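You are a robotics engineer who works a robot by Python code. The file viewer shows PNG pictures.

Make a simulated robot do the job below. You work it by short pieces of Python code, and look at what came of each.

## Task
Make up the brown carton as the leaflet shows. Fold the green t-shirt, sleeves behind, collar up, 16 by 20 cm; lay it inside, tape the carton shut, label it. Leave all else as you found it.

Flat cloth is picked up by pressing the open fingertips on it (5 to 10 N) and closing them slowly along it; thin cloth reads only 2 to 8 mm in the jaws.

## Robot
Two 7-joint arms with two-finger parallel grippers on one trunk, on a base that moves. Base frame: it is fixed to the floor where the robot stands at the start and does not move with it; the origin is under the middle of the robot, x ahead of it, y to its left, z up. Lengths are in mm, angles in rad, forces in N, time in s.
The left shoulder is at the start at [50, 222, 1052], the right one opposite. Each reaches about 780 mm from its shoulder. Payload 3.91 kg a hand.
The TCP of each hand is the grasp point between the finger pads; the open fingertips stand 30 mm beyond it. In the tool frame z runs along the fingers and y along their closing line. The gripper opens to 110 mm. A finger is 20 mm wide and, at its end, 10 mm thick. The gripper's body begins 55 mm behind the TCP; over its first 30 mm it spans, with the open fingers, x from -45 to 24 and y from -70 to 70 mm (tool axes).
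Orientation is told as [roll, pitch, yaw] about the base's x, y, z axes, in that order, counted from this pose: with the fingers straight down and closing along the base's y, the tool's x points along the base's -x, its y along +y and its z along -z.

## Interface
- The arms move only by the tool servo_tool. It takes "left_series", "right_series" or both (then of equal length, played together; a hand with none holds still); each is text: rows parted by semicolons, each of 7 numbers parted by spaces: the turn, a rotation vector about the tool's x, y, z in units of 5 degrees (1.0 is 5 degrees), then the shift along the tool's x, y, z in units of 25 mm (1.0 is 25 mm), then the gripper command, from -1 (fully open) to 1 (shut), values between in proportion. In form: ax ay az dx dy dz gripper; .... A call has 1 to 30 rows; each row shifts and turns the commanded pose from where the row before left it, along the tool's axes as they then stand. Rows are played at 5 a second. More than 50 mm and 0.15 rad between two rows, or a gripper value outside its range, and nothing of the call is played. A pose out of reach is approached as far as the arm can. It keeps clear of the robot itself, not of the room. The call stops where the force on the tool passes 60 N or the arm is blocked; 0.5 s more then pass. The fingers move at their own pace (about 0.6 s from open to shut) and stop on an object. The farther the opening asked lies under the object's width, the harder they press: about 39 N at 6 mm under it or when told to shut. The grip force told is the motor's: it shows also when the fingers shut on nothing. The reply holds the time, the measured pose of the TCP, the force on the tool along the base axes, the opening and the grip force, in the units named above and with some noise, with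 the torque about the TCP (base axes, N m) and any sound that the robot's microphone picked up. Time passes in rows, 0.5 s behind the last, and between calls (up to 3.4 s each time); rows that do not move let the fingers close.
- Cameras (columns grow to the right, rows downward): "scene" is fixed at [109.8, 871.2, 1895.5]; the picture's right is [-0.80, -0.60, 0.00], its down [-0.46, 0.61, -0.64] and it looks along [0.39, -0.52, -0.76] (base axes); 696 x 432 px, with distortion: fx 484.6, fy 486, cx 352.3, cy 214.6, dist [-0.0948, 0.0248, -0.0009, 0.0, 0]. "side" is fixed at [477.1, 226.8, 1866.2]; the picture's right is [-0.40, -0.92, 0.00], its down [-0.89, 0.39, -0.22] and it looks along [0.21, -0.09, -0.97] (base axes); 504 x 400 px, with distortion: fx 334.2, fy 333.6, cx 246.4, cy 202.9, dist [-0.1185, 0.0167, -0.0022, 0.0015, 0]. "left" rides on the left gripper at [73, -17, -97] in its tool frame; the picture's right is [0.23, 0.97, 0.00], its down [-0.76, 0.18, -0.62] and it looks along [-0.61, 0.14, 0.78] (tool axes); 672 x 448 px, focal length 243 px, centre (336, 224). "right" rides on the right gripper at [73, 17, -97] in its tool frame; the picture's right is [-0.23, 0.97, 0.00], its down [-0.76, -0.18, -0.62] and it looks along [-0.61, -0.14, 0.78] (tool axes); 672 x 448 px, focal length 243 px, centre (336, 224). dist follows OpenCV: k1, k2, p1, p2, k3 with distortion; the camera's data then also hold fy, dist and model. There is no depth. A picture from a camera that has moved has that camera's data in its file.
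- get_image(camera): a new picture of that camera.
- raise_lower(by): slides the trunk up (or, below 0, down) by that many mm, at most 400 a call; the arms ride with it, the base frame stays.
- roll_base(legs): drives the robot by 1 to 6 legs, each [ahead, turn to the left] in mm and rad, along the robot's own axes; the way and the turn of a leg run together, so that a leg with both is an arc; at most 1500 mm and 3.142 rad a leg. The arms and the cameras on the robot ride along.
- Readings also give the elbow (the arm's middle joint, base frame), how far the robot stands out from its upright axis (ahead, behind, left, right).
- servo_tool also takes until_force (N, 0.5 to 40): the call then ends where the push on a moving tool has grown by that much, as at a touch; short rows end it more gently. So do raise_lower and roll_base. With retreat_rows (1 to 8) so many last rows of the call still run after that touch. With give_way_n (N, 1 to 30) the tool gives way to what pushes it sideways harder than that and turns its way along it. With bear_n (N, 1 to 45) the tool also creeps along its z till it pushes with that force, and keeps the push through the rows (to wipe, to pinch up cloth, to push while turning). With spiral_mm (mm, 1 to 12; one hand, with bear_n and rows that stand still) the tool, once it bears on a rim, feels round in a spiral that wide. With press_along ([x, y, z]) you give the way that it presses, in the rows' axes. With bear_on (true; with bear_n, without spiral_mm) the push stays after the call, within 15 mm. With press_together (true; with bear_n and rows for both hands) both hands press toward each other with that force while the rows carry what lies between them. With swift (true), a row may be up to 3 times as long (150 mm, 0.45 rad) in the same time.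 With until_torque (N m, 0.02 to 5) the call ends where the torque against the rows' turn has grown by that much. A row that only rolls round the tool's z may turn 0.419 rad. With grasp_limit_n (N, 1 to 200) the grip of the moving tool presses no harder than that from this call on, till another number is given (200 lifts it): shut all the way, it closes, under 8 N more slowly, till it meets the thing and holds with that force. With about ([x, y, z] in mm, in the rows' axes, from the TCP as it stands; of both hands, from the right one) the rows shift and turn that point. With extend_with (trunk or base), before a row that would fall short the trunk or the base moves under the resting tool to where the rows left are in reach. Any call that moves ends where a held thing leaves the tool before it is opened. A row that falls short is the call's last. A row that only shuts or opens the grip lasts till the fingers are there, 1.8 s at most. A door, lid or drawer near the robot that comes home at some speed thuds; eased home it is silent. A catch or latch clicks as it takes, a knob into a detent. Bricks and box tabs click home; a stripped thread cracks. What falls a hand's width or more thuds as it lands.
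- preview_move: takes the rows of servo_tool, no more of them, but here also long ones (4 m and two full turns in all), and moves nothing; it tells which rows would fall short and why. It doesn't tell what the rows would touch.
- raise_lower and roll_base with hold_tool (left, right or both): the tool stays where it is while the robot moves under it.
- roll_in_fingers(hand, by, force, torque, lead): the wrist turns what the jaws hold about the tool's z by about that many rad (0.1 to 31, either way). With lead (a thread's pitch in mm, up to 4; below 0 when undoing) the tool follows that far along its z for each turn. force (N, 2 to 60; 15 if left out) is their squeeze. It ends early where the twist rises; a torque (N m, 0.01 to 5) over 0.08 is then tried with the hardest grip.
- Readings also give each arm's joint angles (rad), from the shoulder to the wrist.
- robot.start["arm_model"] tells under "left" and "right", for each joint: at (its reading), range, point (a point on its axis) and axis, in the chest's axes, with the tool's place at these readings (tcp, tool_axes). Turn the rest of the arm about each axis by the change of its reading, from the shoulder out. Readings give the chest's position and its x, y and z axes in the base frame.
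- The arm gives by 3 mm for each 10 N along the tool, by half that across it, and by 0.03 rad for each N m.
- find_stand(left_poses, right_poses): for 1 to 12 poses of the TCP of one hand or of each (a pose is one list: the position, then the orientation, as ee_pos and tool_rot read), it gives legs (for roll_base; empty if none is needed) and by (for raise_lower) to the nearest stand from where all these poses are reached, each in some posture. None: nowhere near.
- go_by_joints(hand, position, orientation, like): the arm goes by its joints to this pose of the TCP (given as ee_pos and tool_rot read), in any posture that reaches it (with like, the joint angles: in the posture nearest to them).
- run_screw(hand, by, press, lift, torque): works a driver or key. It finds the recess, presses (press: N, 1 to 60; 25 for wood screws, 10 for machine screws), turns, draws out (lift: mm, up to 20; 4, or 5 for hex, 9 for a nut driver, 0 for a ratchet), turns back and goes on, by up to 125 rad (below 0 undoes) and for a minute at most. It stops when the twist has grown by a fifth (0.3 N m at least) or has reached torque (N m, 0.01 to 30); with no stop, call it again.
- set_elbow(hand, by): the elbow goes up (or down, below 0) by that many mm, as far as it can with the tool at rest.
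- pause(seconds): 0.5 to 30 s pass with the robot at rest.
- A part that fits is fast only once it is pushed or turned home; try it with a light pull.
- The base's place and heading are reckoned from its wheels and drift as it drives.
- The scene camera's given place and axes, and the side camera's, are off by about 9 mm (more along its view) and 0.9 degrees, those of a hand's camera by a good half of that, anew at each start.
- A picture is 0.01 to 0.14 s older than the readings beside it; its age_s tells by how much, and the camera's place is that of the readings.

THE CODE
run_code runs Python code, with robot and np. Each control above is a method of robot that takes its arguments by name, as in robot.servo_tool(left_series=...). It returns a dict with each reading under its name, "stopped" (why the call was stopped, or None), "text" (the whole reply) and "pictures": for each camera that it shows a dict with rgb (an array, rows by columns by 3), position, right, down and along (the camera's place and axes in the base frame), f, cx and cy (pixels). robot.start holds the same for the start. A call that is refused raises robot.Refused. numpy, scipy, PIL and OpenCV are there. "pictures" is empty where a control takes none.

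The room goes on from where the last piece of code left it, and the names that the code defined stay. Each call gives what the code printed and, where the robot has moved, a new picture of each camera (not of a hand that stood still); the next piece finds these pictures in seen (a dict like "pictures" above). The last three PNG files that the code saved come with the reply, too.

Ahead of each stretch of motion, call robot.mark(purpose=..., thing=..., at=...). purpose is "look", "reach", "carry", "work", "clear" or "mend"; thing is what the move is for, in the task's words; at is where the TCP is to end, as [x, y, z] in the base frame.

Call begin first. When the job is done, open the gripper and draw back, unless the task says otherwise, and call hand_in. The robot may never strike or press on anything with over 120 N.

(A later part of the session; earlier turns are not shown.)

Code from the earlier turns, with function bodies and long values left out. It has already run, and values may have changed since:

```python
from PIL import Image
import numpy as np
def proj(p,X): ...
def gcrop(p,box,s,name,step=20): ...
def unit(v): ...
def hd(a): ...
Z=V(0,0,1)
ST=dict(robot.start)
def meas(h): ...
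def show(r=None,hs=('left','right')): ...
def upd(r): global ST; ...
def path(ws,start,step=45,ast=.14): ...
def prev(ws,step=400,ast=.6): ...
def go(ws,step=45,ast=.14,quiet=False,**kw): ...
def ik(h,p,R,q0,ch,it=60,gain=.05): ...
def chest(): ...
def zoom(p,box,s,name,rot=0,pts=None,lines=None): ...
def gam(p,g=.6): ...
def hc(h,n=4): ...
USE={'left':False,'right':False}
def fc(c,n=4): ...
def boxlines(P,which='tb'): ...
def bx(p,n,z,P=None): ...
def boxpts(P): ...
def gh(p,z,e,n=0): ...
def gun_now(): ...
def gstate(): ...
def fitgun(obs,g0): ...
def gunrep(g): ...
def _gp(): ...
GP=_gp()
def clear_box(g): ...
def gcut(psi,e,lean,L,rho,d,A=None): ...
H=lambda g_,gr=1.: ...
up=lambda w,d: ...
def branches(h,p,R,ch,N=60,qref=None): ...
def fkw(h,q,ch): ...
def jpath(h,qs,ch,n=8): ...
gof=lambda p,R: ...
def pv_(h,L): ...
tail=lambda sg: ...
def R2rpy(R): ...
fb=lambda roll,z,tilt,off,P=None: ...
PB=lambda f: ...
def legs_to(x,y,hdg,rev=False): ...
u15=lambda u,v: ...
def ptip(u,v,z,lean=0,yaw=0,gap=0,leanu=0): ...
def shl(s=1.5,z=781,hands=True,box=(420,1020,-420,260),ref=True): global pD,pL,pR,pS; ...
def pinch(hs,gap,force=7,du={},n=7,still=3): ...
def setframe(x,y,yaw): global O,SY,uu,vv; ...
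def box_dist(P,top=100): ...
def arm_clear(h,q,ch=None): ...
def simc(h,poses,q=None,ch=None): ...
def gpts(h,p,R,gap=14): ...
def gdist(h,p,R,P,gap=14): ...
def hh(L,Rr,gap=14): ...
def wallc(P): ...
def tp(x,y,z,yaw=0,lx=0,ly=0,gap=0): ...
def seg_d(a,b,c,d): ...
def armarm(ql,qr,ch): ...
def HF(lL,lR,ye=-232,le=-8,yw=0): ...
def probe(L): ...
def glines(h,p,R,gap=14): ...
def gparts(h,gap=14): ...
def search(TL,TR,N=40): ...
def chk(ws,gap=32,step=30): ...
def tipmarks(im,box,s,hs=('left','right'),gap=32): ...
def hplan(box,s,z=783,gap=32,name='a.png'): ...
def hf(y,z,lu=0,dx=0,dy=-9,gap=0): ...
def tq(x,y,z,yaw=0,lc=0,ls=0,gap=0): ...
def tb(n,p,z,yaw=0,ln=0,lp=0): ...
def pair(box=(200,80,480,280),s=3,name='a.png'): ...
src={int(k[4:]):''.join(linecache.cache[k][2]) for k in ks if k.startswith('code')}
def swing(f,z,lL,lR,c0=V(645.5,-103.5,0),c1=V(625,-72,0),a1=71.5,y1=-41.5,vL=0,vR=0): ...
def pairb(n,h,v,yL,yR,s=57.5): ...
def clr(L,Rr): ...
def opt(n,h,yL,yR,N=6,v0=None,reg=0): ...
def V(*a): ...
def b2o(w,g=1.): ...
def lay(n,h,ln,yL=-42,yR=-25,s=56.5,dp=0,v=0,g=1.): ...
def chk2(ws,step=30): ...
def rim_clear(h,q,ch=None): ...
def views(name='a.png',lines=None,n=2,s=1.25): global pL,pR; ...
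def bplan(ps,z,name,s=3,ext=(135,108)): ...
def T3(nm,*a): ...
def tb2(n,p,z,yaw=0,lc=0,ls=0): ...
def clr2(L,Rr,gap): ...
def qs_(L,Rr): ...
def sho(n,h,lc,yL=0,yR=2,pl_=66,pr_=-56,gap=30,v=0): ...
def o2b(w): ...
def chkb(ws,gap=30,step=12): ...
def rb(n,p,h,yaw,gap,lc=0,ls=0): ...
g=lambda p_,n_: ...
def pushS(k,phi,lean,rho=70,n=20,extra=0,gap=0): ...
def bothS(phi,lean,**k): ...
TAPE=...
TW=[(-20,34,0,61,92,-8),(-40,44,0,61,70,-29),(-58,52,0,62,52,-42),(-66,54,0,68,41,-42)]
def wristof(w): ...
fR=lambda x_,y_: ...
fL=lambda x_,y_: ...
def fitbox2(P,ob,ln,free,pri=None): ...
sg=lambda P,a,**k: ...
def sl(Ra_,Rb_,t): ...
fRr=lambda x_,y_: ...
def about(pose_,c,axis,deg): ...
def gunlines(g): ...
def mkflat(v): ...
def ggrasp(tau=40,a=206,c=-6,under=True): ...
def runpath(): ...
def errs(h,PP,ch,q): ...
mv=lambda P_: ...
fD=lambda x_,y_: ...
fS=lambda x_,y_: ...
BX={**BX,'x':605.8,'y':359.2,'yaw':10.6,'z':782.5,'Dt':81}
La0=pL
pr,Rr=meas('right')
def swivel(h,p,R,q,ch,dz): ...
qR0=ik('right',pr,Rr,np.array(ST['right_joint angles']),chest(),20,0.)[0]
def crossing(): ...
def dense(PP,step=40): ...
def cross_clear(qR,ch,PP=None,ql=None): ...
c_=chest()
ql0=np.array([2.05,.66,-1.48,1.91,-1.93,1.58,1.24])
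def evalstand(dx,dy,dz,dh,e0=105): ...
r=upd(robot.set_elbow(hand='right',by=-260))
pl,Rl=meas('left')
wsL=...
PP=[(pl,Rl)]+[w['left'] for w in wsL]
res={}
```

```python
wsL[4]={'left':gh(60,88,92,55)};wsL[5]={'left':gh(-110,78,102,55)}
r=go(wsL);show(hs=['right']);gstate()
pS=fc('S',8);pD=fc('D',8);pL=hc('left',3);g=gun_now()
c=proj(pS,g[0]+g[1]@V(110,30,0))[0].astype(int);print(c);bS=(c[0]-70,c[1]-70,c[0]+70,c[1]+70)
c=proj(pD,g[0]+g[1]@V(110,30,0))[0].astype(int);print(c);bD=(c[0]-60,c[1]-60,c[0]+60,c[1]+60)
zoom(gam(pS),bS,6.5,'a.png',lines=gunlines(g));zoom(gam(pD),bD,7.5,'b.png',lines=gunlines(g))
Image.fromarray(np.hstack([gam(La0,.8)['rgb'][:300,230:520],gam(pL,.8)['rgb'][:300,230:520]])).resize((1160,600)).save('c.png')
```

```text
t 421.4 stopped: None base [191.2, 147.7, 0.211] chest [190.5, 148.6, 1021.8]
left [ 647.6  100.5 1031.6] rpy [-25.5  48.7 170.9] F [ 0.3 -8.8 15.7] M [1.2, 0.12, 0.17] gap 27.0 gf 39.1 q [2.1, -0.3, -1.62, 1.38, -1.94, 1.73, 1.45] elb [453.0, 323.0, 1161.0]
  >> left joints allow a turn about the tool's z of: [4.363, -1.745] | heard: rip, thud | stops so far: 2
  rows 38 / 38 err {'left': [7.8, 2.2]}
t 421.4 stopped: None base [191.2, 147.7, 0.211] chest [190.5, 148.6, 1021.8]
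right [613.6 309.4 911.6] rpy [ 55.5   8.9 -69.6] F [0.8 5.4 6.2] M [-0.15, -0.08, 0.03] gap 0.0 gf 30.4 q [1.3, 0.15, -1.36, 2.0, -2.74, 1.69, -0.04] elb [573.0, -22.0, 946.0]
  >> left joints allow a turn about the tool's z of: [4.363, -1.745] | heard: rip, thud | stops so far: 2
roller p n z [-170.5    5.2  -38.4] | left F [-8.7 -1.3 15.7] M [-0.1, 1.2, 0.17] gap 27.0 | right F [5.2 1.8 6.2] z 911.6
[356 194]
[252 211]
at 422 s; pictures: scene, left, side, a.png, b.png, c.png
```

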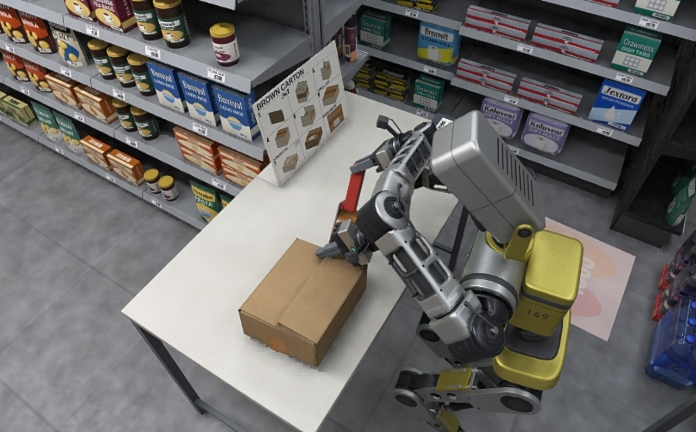

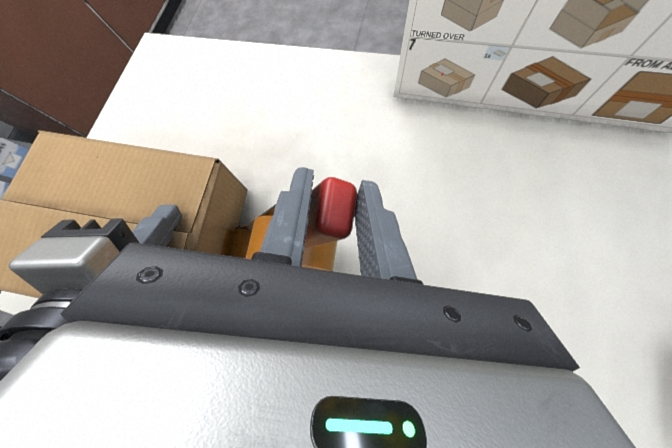

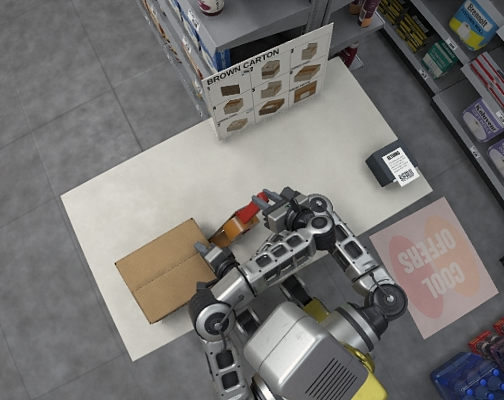

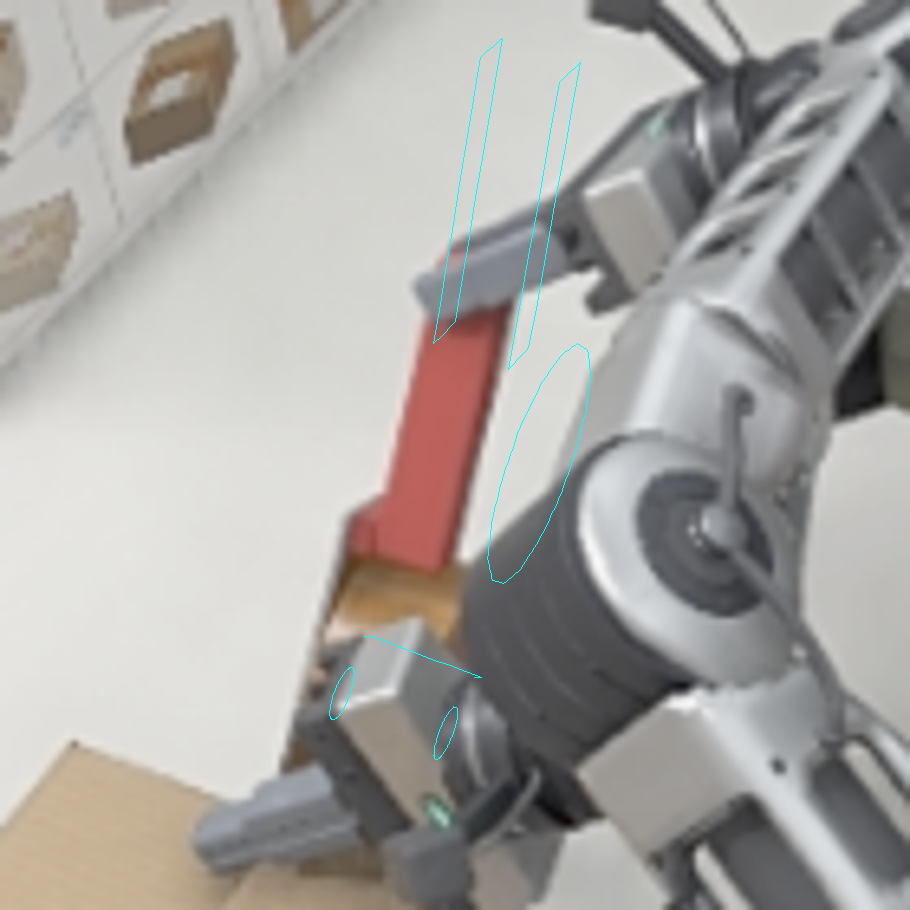

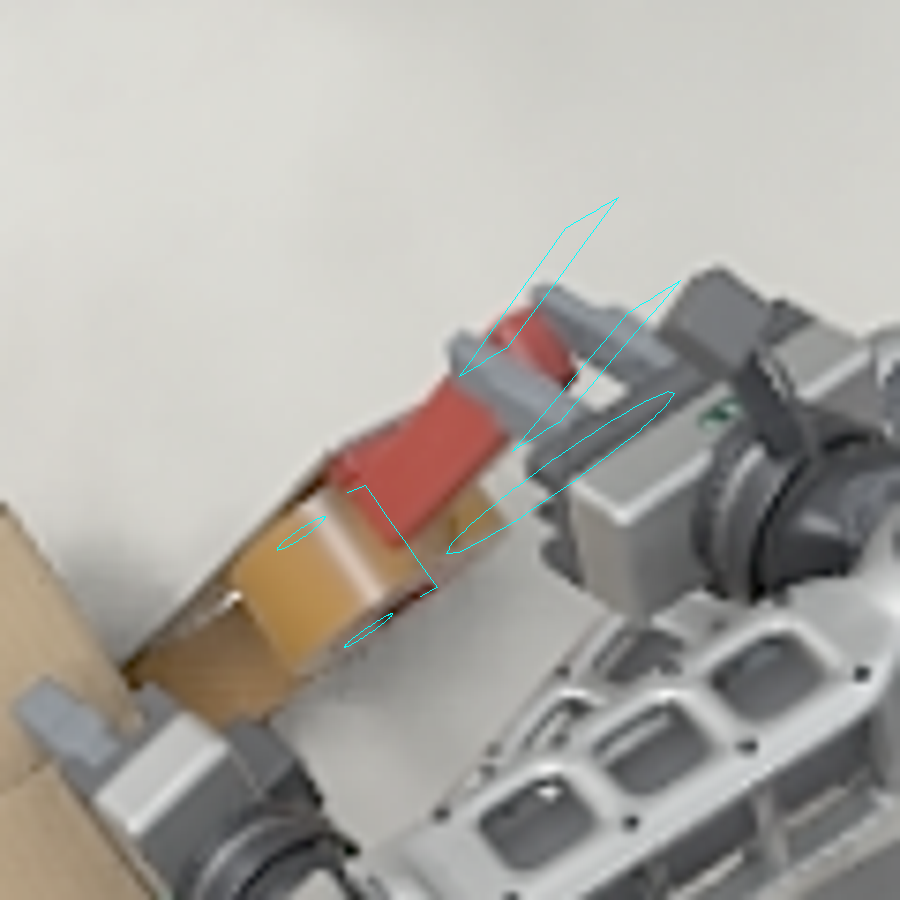

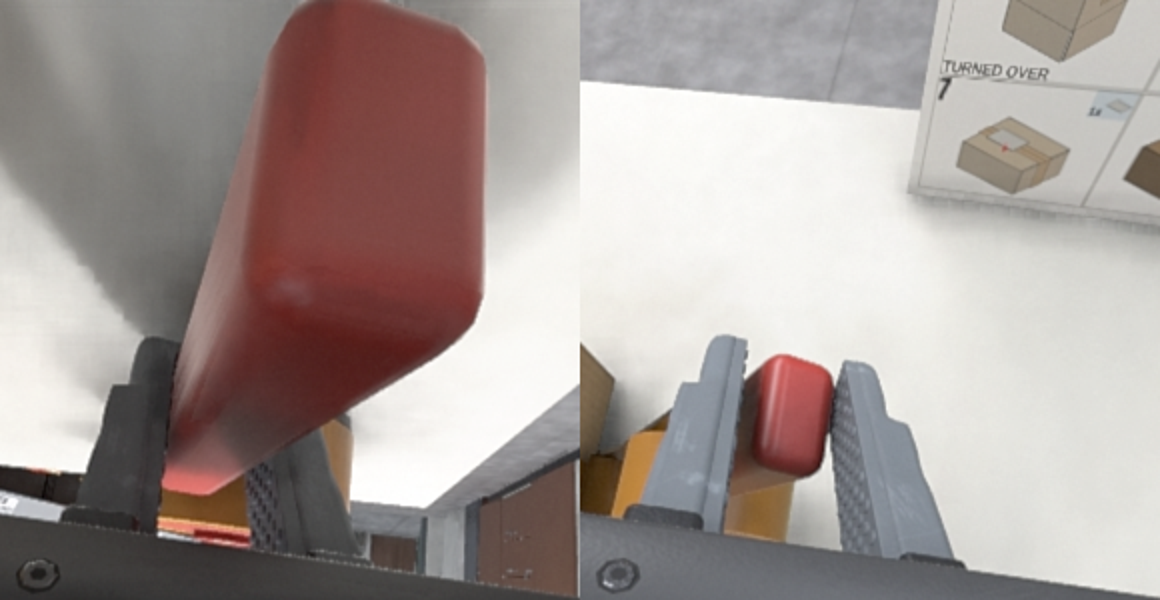

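```python
print(r['text'])
pR=hc('right',4);pL=hc('left',4)
zoom(gam(pD),(100,170,290,335),5.5,'a.png')
zoom(gam(pS),(225,150,420,380),4.5,'b.png')
Image.fromarray(np.hstack([np.array(Image.fromarray(gam(pL,.8)['rgb'][100:330,0:420]).resize((1092,598),Image.BICUBIC)),np.array(Image.fromarray(gam(pR,.8)['rgb']).rotate(90,expand=True).resize((399,598)))])).save('c.png')
```

```text
time: 421.4
left_ee_pos: [647.6, 100.5, 1031.6]
left_tool_rot: [-0.445, 0.85, 2.983]
left_force: [0.3, -8.8, 15.7]
left_moment: [1.2, 0.12, 0.17]
left_finger_gap: 27.0
left_finger_force: 39.1
left_joint angles: [2.098, -0.297, -1.616, 1.384, -1.936, 1.73, 1.449]
left_elbow: [453.0, 323.0, 1161.0]
right_ee_pos: [613.6, 309.4, 911.6]
right_tool_rot: [0.969, 0.155, -1.215]
right_force: [0.8, 5.4, 6.2]
right_moment: [-0.15, -0.08, 0.03]
right_finger_gap: 0.0
right_finger_force: 30.4
right_joint angles: [1.3, 0.147, -1.36, 1.995, -2.737, 1.693, -0.045]
right_elbow: [573.0, -22.0, 946.0]
left joints allow a turn about the tool's z of: [4.363, -1.745]
trunk travel left (down, up): [-264.0, 219.0]
robot x, y, heading: [191.2, 147.7, 0.211]
stands out: [480.0, 290.0, 290.0, 310.0]
chest position: [190.5, 148.6, 1021.8]
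chest axes: [[0.9782, 0.2076, 0.0017], [-0.2076, 0.9782, 0.0005], [-0.0015, -0.0008, 1.0]]
heard: rip, thud
stops so far: 2
at 422 s; pictures: a.png, b.png, c.png
```

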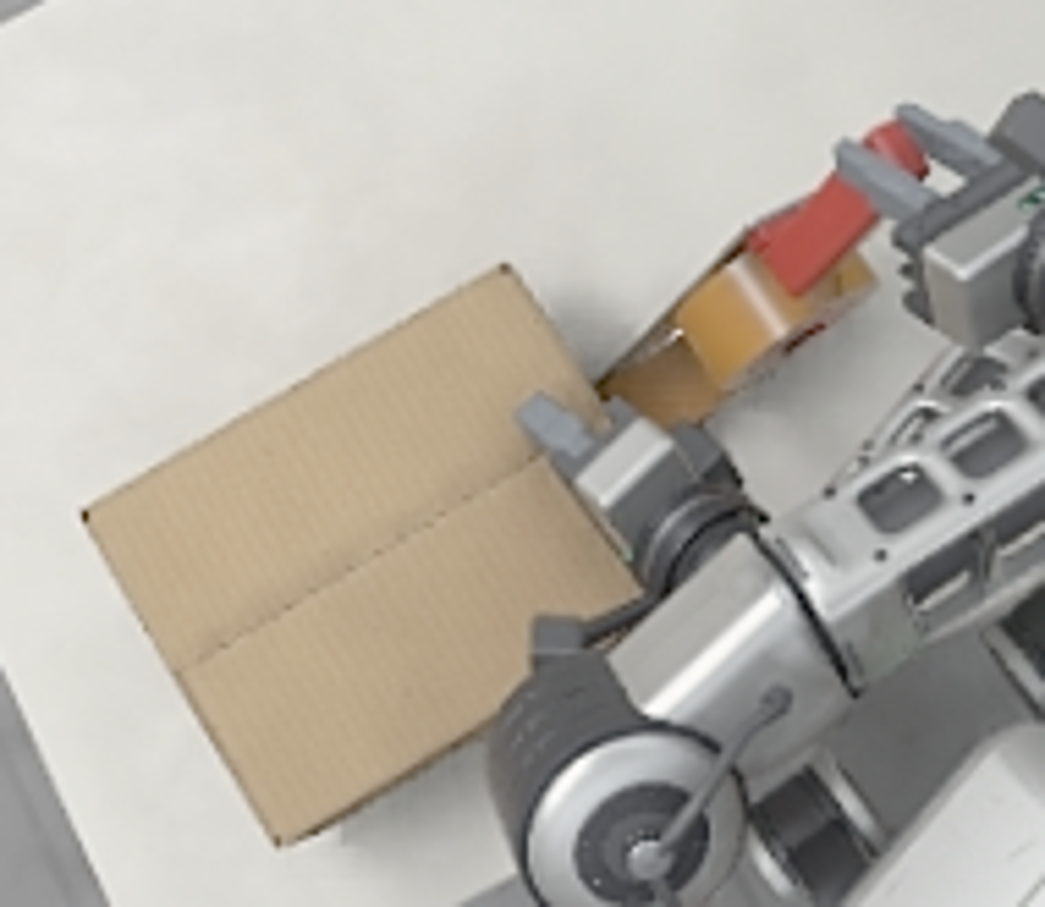

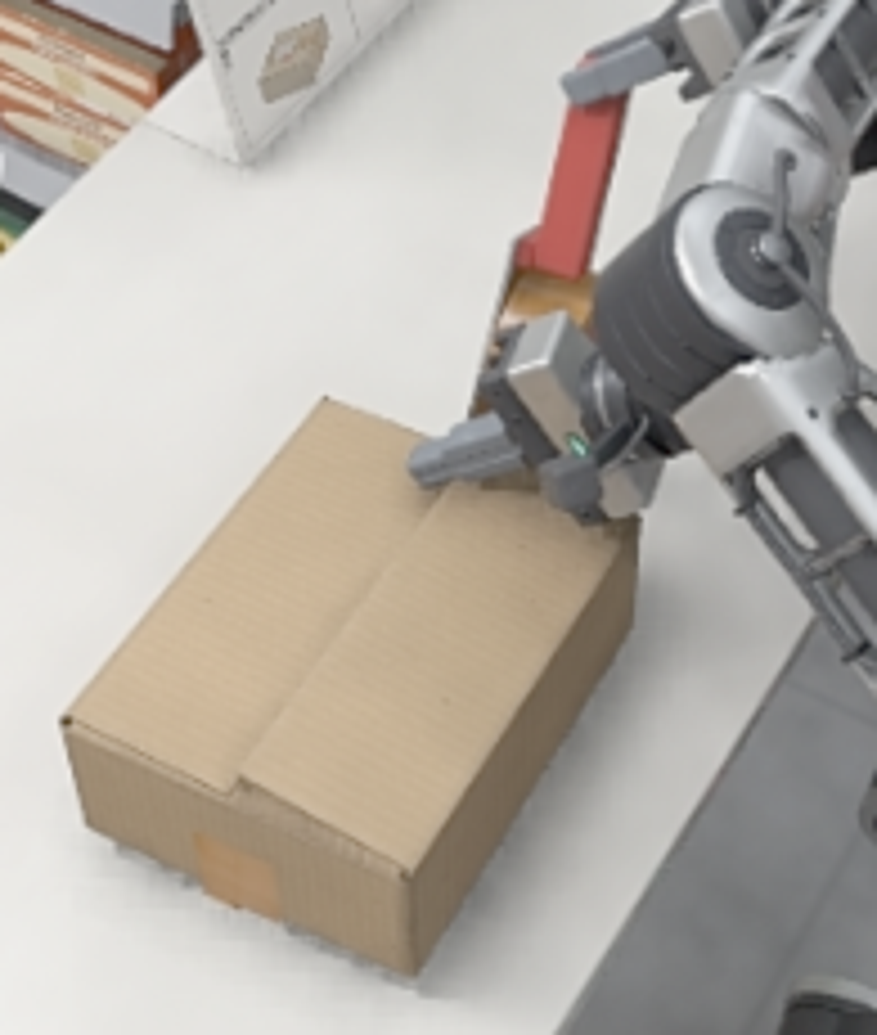

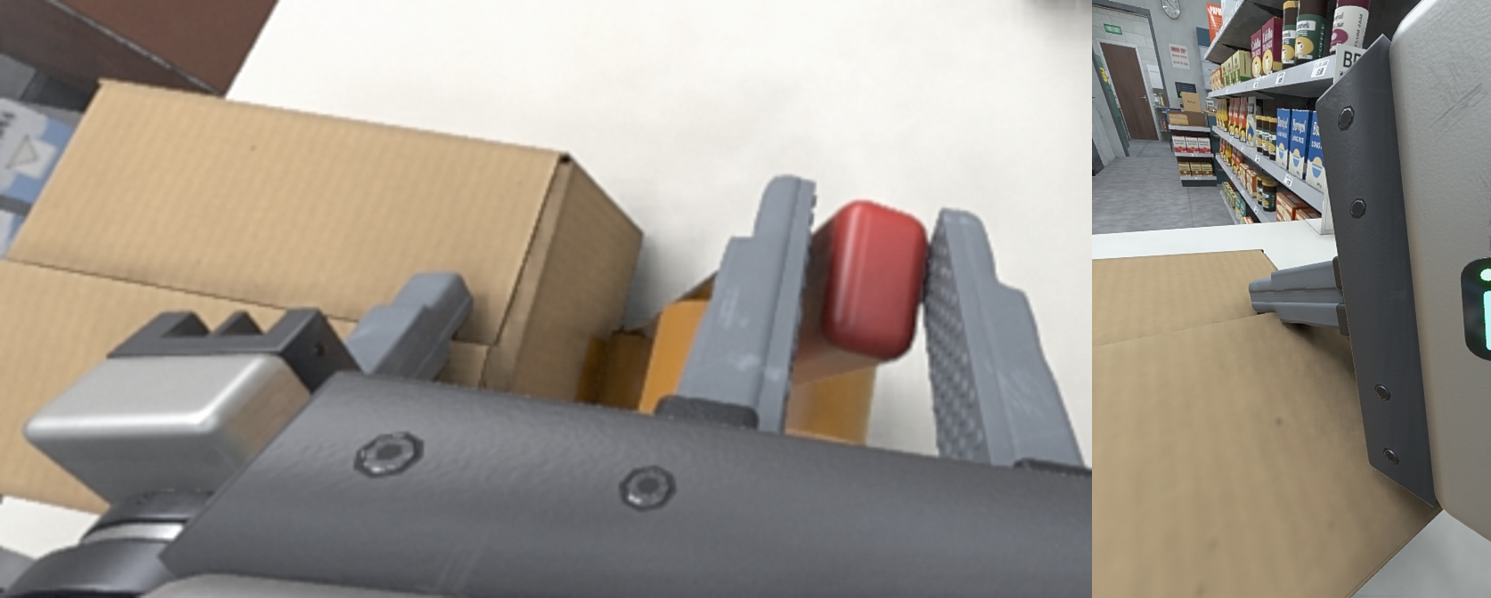

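```python
pS=fc('S',12);pD=fc('D',16);pL=hc('left',8)
gcrop(gam(pD,.8),(195,180,280,260),11,'a.png',10)
gcrop(gam(pL,.6),(180,150,400,290),5,'b.png',20)
zoom(pS,(120,130,460,432),3,'c.png')
```

```text
at 422 s; pictures: a.png, b.png, c.png
```

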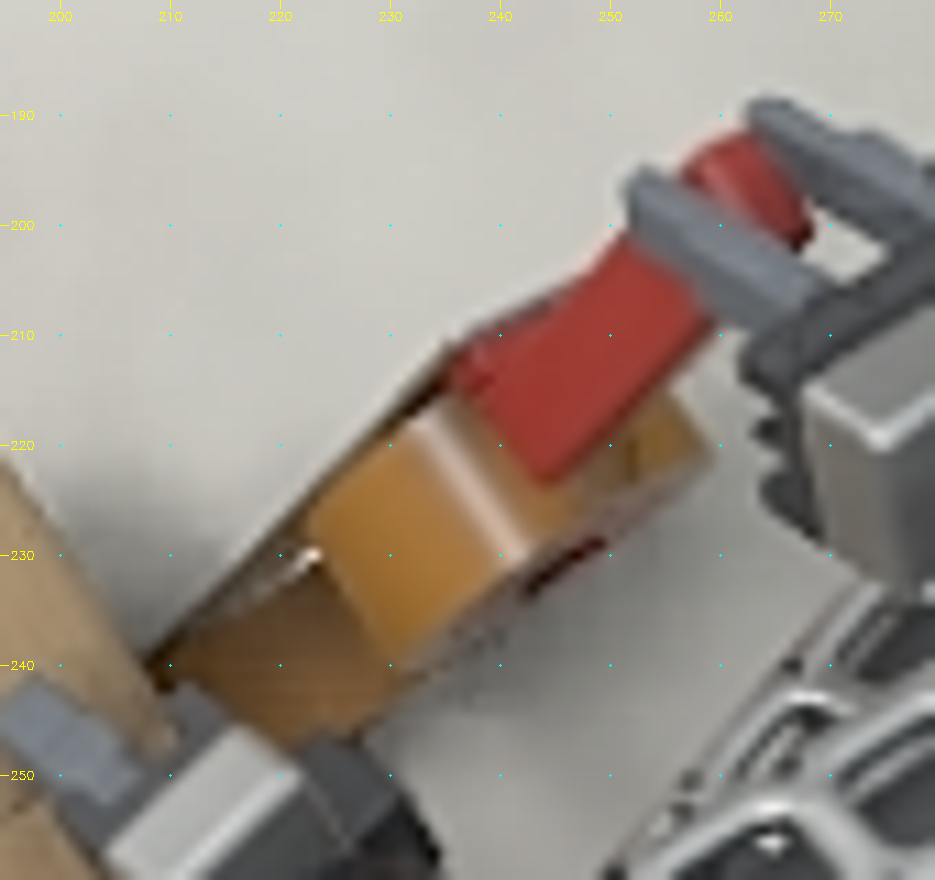

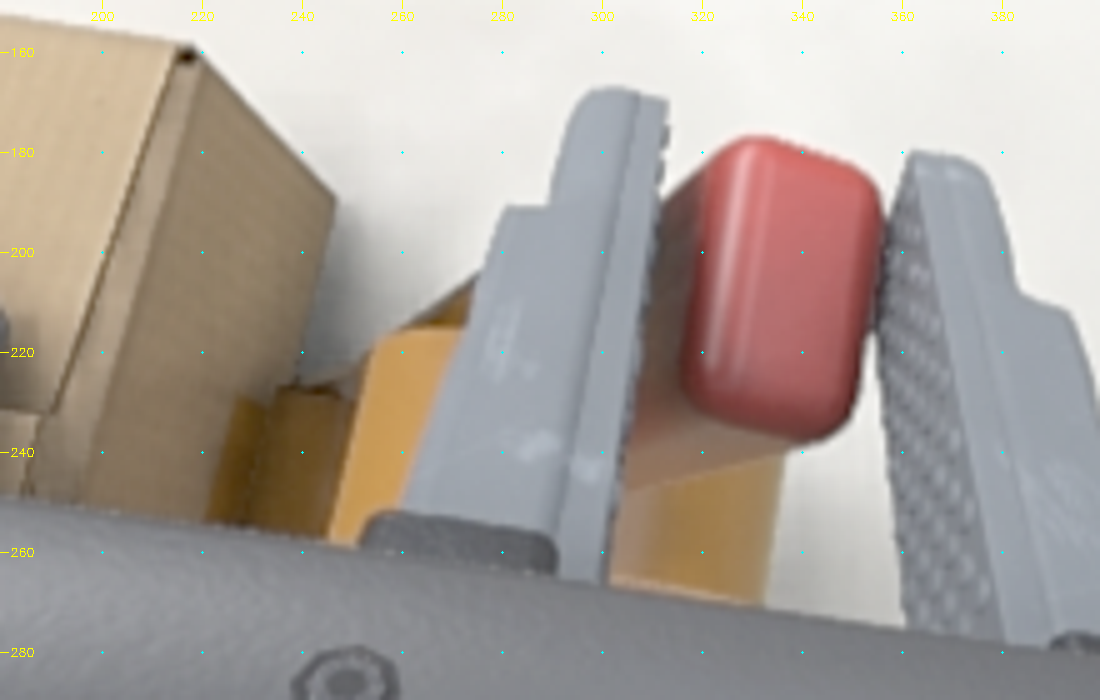

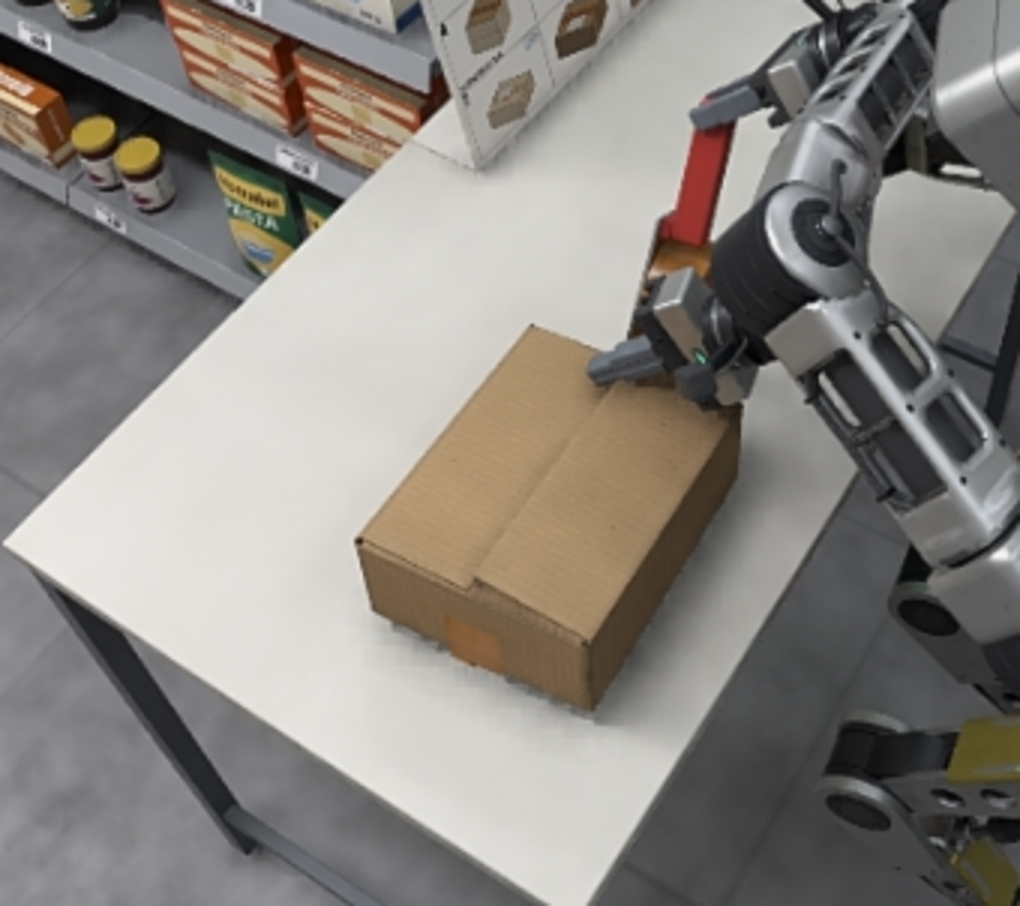

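```python
fD=lambda x_,y_:(100+x_/5.5-.5,170+y_/5.5-.5);fS=lambda x_,y_:(225+x_/4.5-.5,150+y_/4.5-.5);fL=lambda x_,y_:(x_/2.6-.5,100+y_/2.6-.5)
ob=[(pD,'BCu',fD(507,262)),(pD,'ABu',fD(81,516)),(pD,'DAu',fD(278,847)),(pS,'BCu',fS(325,397)),(pS,'ABu',fS(62,719)),(pS,'DAu',fS(410,880)),(pS,'DAl',fS(415,975)),(pS,'Dt1',fS(241,775)),
    (pL,'BCu',(218.5,158.5)),(pL,'BCl',(246.5,190)),(pL,'ABu',fL(100,82)),(pL,'Dt0',(188,232))]
BXo=dict(BX)
P3=fitbox2({**BX,'y':410},ob,[],['x','y','z','yaw','th','Dt'],dict(Dt=5))
P4=fitbox2({**BX,'y':410},ob[8:],[],['x','y','yaw','Dt'],dict(Dt=5))
g0_=gun_now();g0_=(g0_[0]-75*g0_[1][:,0],g0_[1])
obs=[(pL,(292,34.4,0.5),(336,207)),(pD,(292,34.4,.5),(263.5,196.5)),(pD,(165,23.4,-16),(244,223.5)),(pD,(165,23.4,17),(238,214.3)),(pD,(101.9,63.9,-28),(246,231.3)),(pS,(165,23.4,-16),(354.3,211.3)),(pS,(165,23.4,17),(344.7,209.7)),(pL,(0,0,24.5),(239,227))]
g=fitgun(obs,g0_);BX={**BX,'x':P3['x'],'y':P3['y'],'yaw':P3['yaw']};B3=np.c_[hd(BX['yaw']+90),hd(BX['yaw']),Z];gunrep(g)
print('e',np.degrees(np.arctan2((g[1].T@B3)[0,2],(g[1].T@B3)[0,0])))
for h in('left','right'):
    p_,R_=meas(h);print(h,((p_+28*R_[:,2]-bx(0,0,0))@B3).round(1))
L_=gunlines(g)+boxlines(BX,'')
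zoom(gam(pD,.8),(180,175,290,275),9,'a.png',lines=L_);zoom(gam(pL,.6),(180,150,400,290),5,'b.png',lines=L_);zoom(gam(pS,.8),(290,150,390,270),8,'c.png',lines=L_)
```

```text
{'x': 603.0, 'y': 413.9, 'z': 792.4, 'yaw': 6.2, 'th': 94.9, 'Dt': 86.3}
res [-0.5  1.1  0.3 -0.9  1.1 -2.3  1.5 -1.9 -0.9  2.9 -0.9  0.3  0.7 -2.   0.1  0.9 -7.6 -3.   0.7 -2.6  9.7  1.7 -0.6  2.2]
{'x': 606.9, 'y': 426.2, 'yaw': 5.2, 'Dt': 94.7}
res [-3.2 -1.3  3.2 -2.1 20.   1.1 -0.7  1.7]
res [ 0.4 -0.3  0.4  1.5 -0.2  1.9 -1.2  2.   0.1 -0.3  0.4  0.4 -1.5 -1.9  0.5  0. ]
roller [-135.5    8.6  -86.2] axes (rows a,b,c in p n z) [[-0.521, 0.015, 0.853], [-0.845, 0.129, -0.519], [0.118, 0.992, 0.055]]
TCP in gun [295.1  31.1  -6.4] rel rot (deg, gun axes) [ 3.2  0.4 14.9]
e 121.41947139499761
left [-309.8   32.   132.4]
right [-97.   21.1  13.4]
at 422 s; pictures: a.png, b.png, c.png
```

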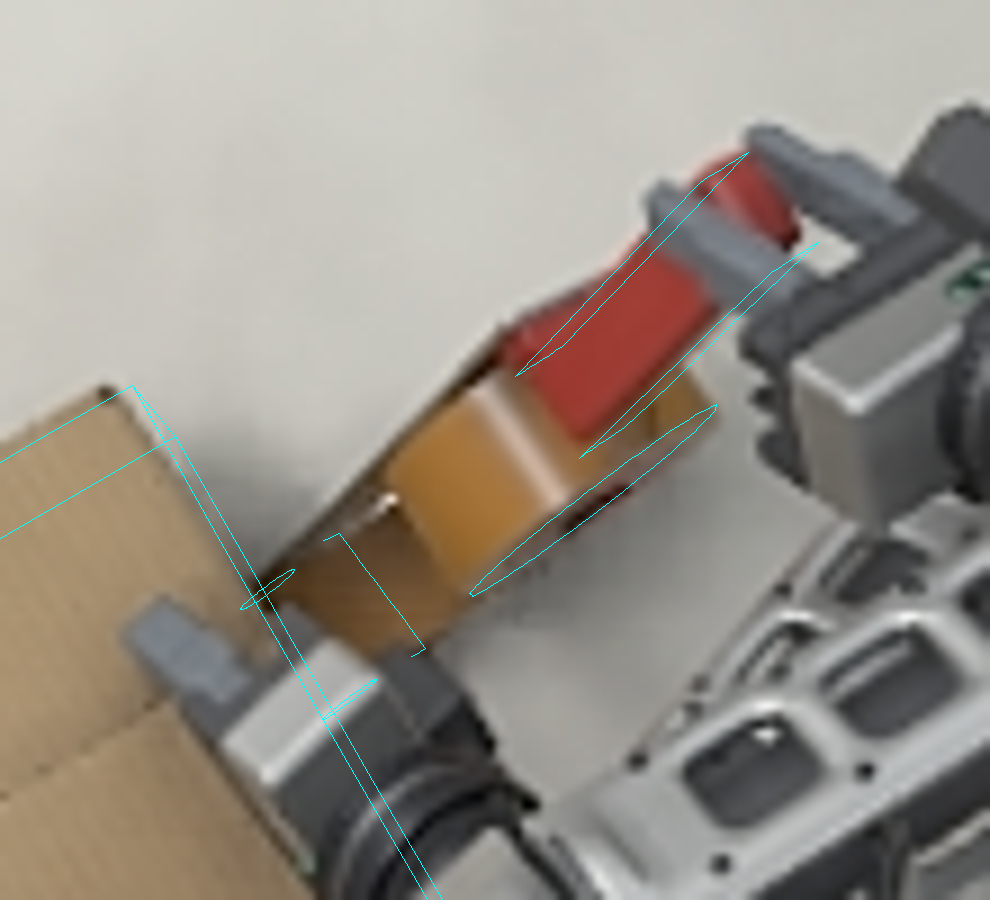

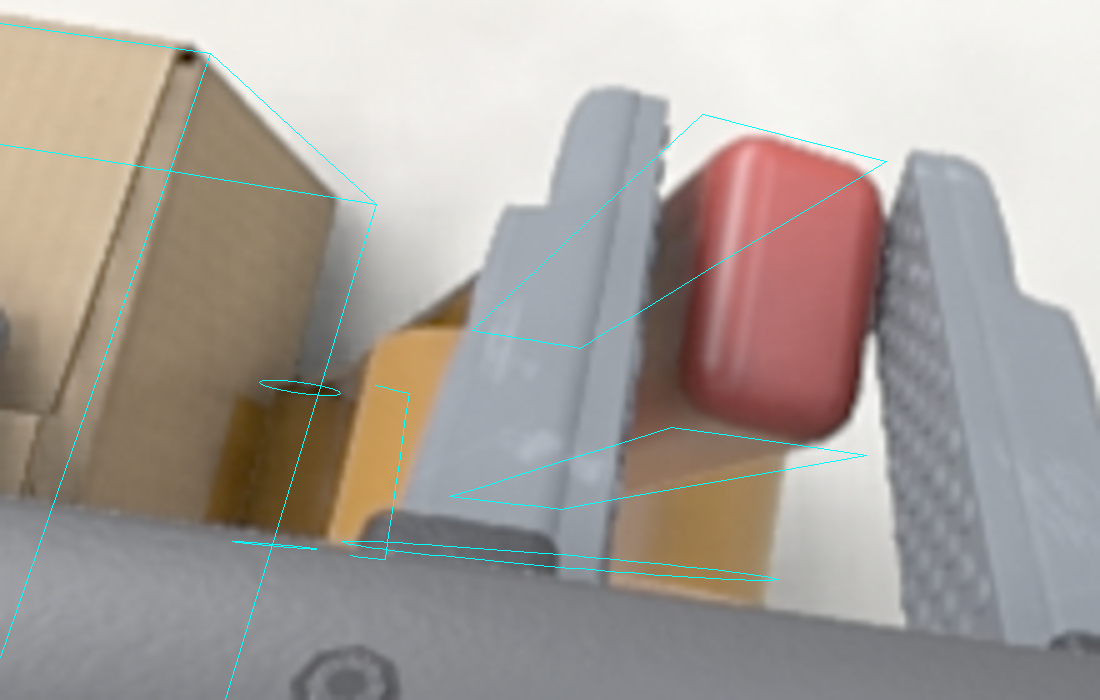

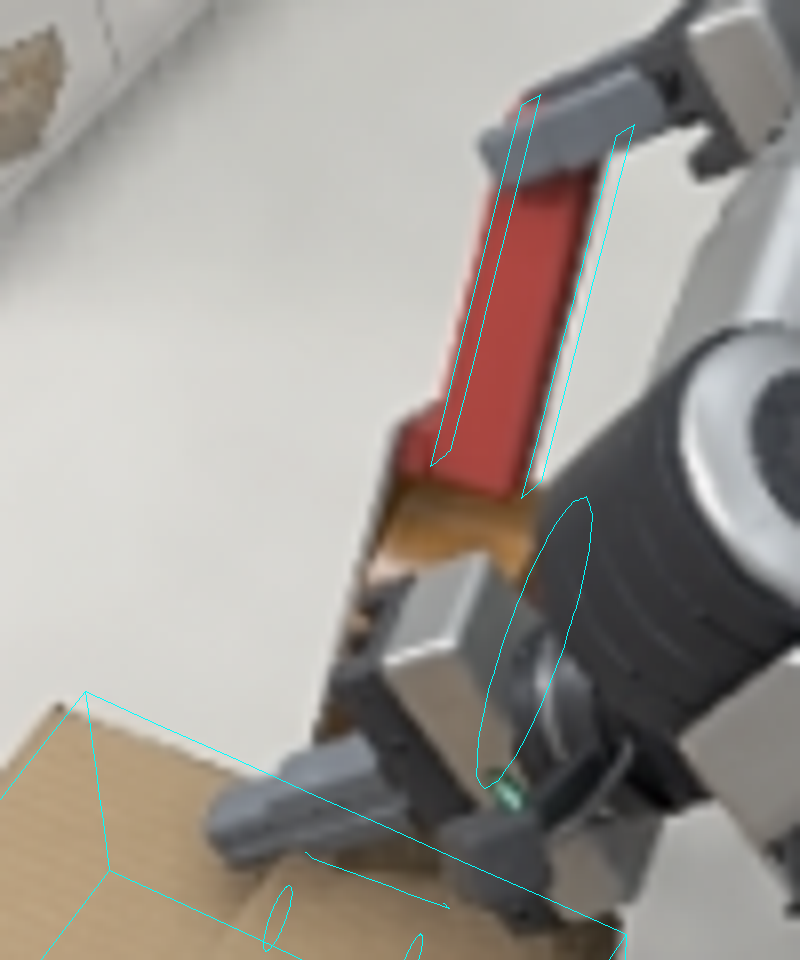

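```python
ob2=ob+[(pS,'ABl',fS(86,826)),(pS,'CDl',fS(634,622))]
P3=fitbox2({**BX},ob2,[(pS,'ABl','DAl',[fS(250,905)])],['x','y','z','yaw','th','Dt','rx','ry'],dict(Dt=5,rx=15,ry=5,z=20))
o=boxpts(P3);print({k:o[k].round() for k in('ABl','BCl','CDl','DAl','BCu','CDu')})
L_=boxlines(P3,'')
zoom(gam(pD),(100,170,290,335),5,'a.png',lines=L_);zoom(gam(pL,.6),(0,100,400,290),3,'b.png',lines=L_);zoom(gam(pS),(225,200,420,380),4.5,'c.png',lines=L_)
print(g[0],g[1].round(3).tolist())
```

```text
{'x': 600.0, 'y': 423.1, 'z': 792.9, 'yaw': 8.0, 'th': 91.8, 'Dt': 83.1, 'rx': 5.1, 'ry': 0.8}
res [-0.1  0.7  0.2 -0.3 -0.1  0.   0.9  0.3  0.3  0.6 -0.1 -0.6  0.1  0.8 -0.2 -0.3 -0.2 -0.3  0.2 -1.5  0.1 -0.3  0.   0.1  0.7  0.4  0.2  0.9  0.6]
{'ABl': array([682., 569., 803.]), 'BCl': array([718., 312., 780.]), 'CDl': array([518., 277., 782.]), 'DAl': array([482., 535., 806.]), 'BCu': array([721., 303., 880.]), 'CDu': array([521., 268., 882.])}
[626.1 280.1 796.3] [[0.071, 0.22, 0.973], [-0.517, -0.826, 0.224], [0.853, -0.519, 0.055]]
at 422 s; pictures: a.png, b.png, c.png
```

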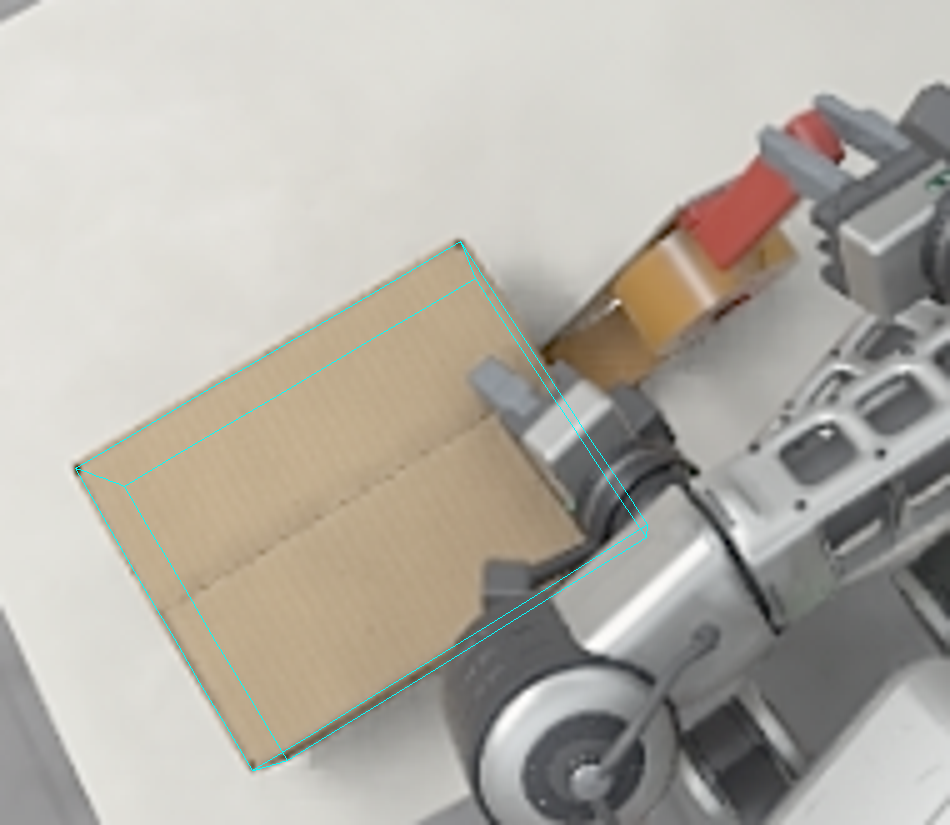

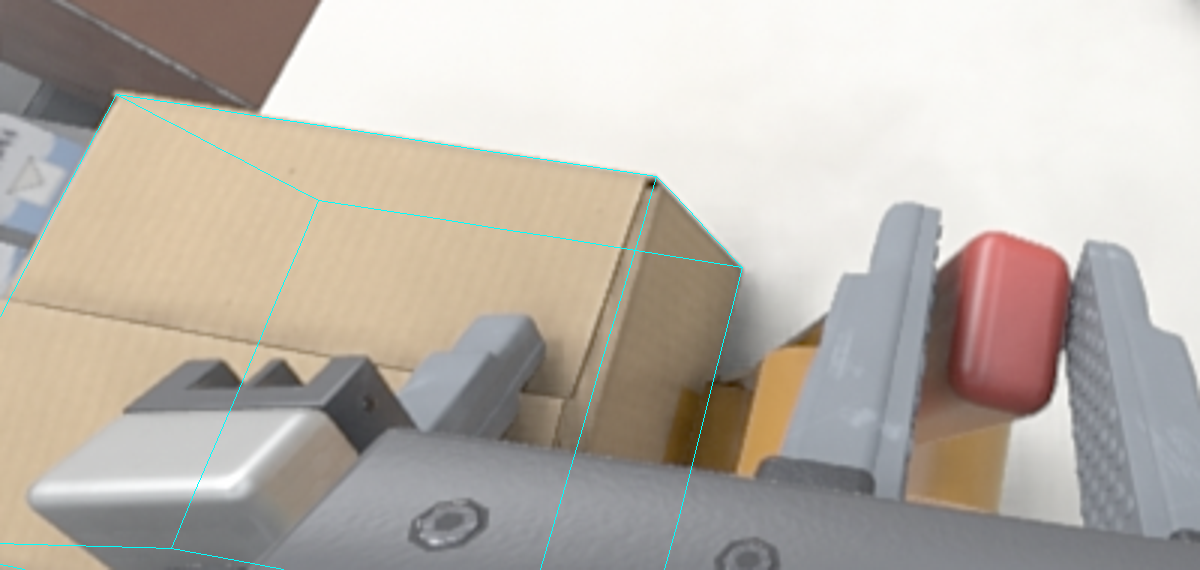

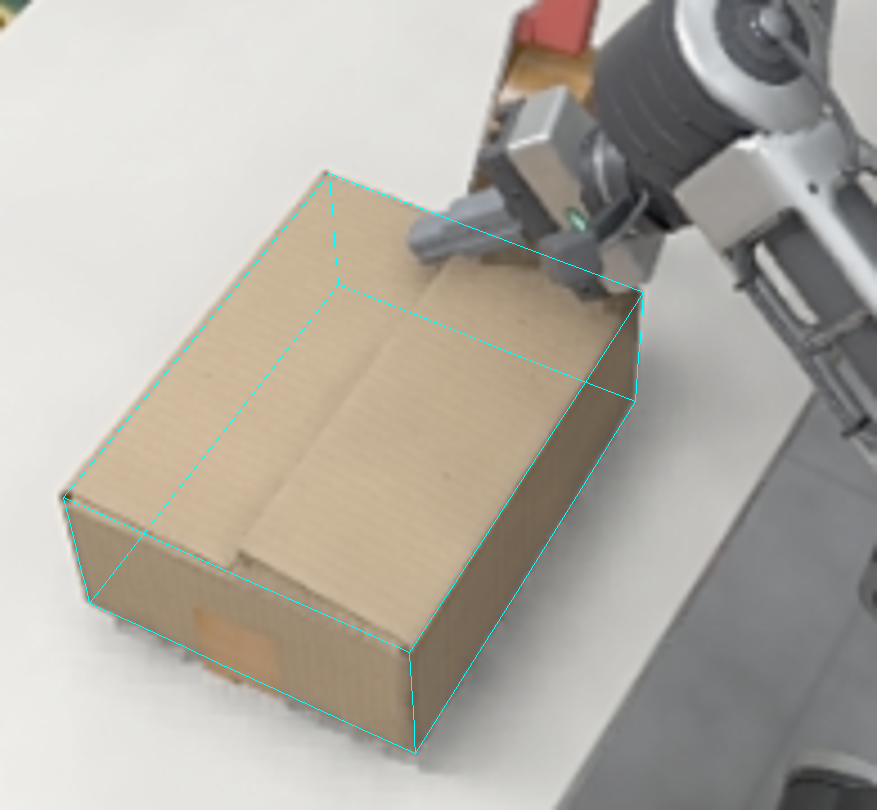

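```python
g=(g[0]-V(0,0,3),g[1]);u=unit(np.cross(g[1][:,2]*V(1,1,0),Z));cc=unit(g[1][:,2]*V(1,1,0));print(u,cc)
o_=V(g[0][0],g[0][1],779)
strip=[o_+24*cc,o_-24*cc,o_-24*cc+85*u,o_+24*cc+85*u,o_+24*cc]
zoom(gam(pD,.7),(200,205,270,265),13,'a.png',lines=[strip]);zoom(gam(pD,.7),(200,205,270,265),13,'b.png')
zoom(gam(pL,.6),(200,180,380,290),5,'c.png',lines=[strip])
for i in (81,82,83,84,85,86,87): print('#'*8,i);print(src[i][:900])
```

```text
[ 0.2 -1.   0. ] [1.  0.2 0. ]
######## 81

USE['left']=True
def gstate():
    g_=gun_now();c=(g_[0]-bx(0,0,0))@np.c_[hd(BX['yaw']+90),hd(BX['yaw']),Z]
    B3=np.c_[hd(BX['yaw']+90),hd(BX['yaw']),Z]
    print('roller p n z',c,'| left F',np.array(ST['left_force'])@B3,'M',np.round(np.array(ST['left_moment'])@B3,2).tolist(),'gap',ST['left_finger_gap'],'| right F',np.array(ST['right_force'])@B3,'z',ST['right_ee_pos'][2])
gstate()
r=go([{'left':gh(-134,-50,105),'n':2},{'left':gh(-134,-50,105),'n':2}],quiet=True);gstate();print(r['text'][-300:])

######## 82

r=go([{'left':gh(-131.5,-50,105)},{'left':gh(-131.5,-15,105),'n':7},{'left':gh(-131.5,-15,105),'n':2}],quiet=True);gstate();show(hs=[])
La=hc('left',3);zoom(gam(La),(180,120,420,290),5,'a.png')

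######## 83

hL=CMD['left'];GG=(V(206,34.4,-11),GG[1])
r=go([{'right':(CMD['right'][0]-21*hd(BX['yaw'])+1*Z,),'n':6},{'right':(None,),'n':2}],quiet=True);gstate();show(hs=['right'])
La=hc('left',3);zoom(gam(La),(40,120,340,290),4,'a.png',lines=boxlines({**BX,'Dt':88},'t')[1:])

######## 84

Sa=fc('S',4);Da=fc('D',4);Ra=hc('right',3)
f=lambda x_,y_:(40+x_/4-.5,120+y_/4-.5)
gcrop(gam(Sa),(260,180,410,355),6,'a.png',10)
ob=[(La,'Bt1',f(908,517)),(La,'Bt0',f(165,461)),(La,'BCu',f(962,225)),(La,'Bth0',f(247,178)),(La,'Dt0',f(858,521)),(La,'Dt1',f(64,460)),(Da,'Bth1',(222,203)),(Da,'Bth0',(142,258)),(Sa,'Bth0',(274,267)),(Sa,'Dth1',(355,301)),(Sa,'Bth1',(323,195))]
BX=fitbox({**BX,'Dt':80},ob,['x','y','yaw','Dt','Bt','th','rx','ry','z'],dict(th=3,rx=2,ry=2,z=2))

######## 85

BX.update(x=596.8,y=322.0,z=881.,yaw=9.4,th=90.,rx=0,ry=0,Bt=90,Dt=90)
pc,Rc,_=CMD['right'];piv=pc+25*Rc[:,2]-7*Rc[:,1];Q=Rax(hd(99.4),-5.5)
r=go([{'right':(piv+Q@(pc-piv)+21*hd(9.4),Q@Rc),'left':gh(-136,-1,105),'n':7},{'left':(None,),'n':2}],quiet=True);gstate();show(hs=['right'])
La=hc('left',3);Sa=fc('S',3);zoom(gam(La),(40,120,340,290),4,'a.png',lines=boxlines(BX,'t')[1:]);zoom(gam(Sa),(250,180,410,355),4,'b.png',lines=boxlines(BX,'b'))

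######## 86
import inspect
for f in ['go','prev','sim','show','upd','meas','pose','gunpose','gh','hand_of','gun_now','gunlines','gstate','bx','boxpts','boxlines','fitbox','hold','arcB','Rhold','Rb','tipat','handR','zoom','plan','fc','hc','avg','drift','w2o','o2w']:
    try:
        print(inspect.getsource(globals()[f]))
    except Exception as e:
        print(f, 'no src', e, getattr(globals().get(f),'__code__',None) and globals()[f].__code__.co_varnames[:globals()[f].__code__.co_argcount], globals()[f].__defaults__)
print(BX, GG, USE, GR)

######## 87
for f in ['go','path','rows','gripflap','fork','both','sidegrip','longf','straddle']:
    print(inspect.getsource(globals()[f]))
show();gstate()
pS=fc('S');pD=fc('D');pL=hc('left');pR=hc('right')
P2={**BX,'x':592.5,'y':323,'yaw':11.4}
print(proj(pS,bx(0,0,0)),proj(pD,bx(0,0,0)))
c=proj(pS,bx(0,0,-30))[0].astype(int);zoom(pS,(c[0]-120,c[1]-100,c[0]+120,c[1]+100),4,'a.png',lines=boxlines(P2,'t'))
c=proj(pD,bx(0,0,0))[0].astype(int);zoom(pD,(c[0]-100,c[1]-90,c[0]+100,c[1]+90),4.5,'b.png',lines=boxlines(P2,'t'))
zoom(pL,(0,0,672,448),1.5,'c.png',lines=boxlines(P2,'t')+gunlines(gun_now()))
at 422 s; pictures: a.png, b.png, c.png
```

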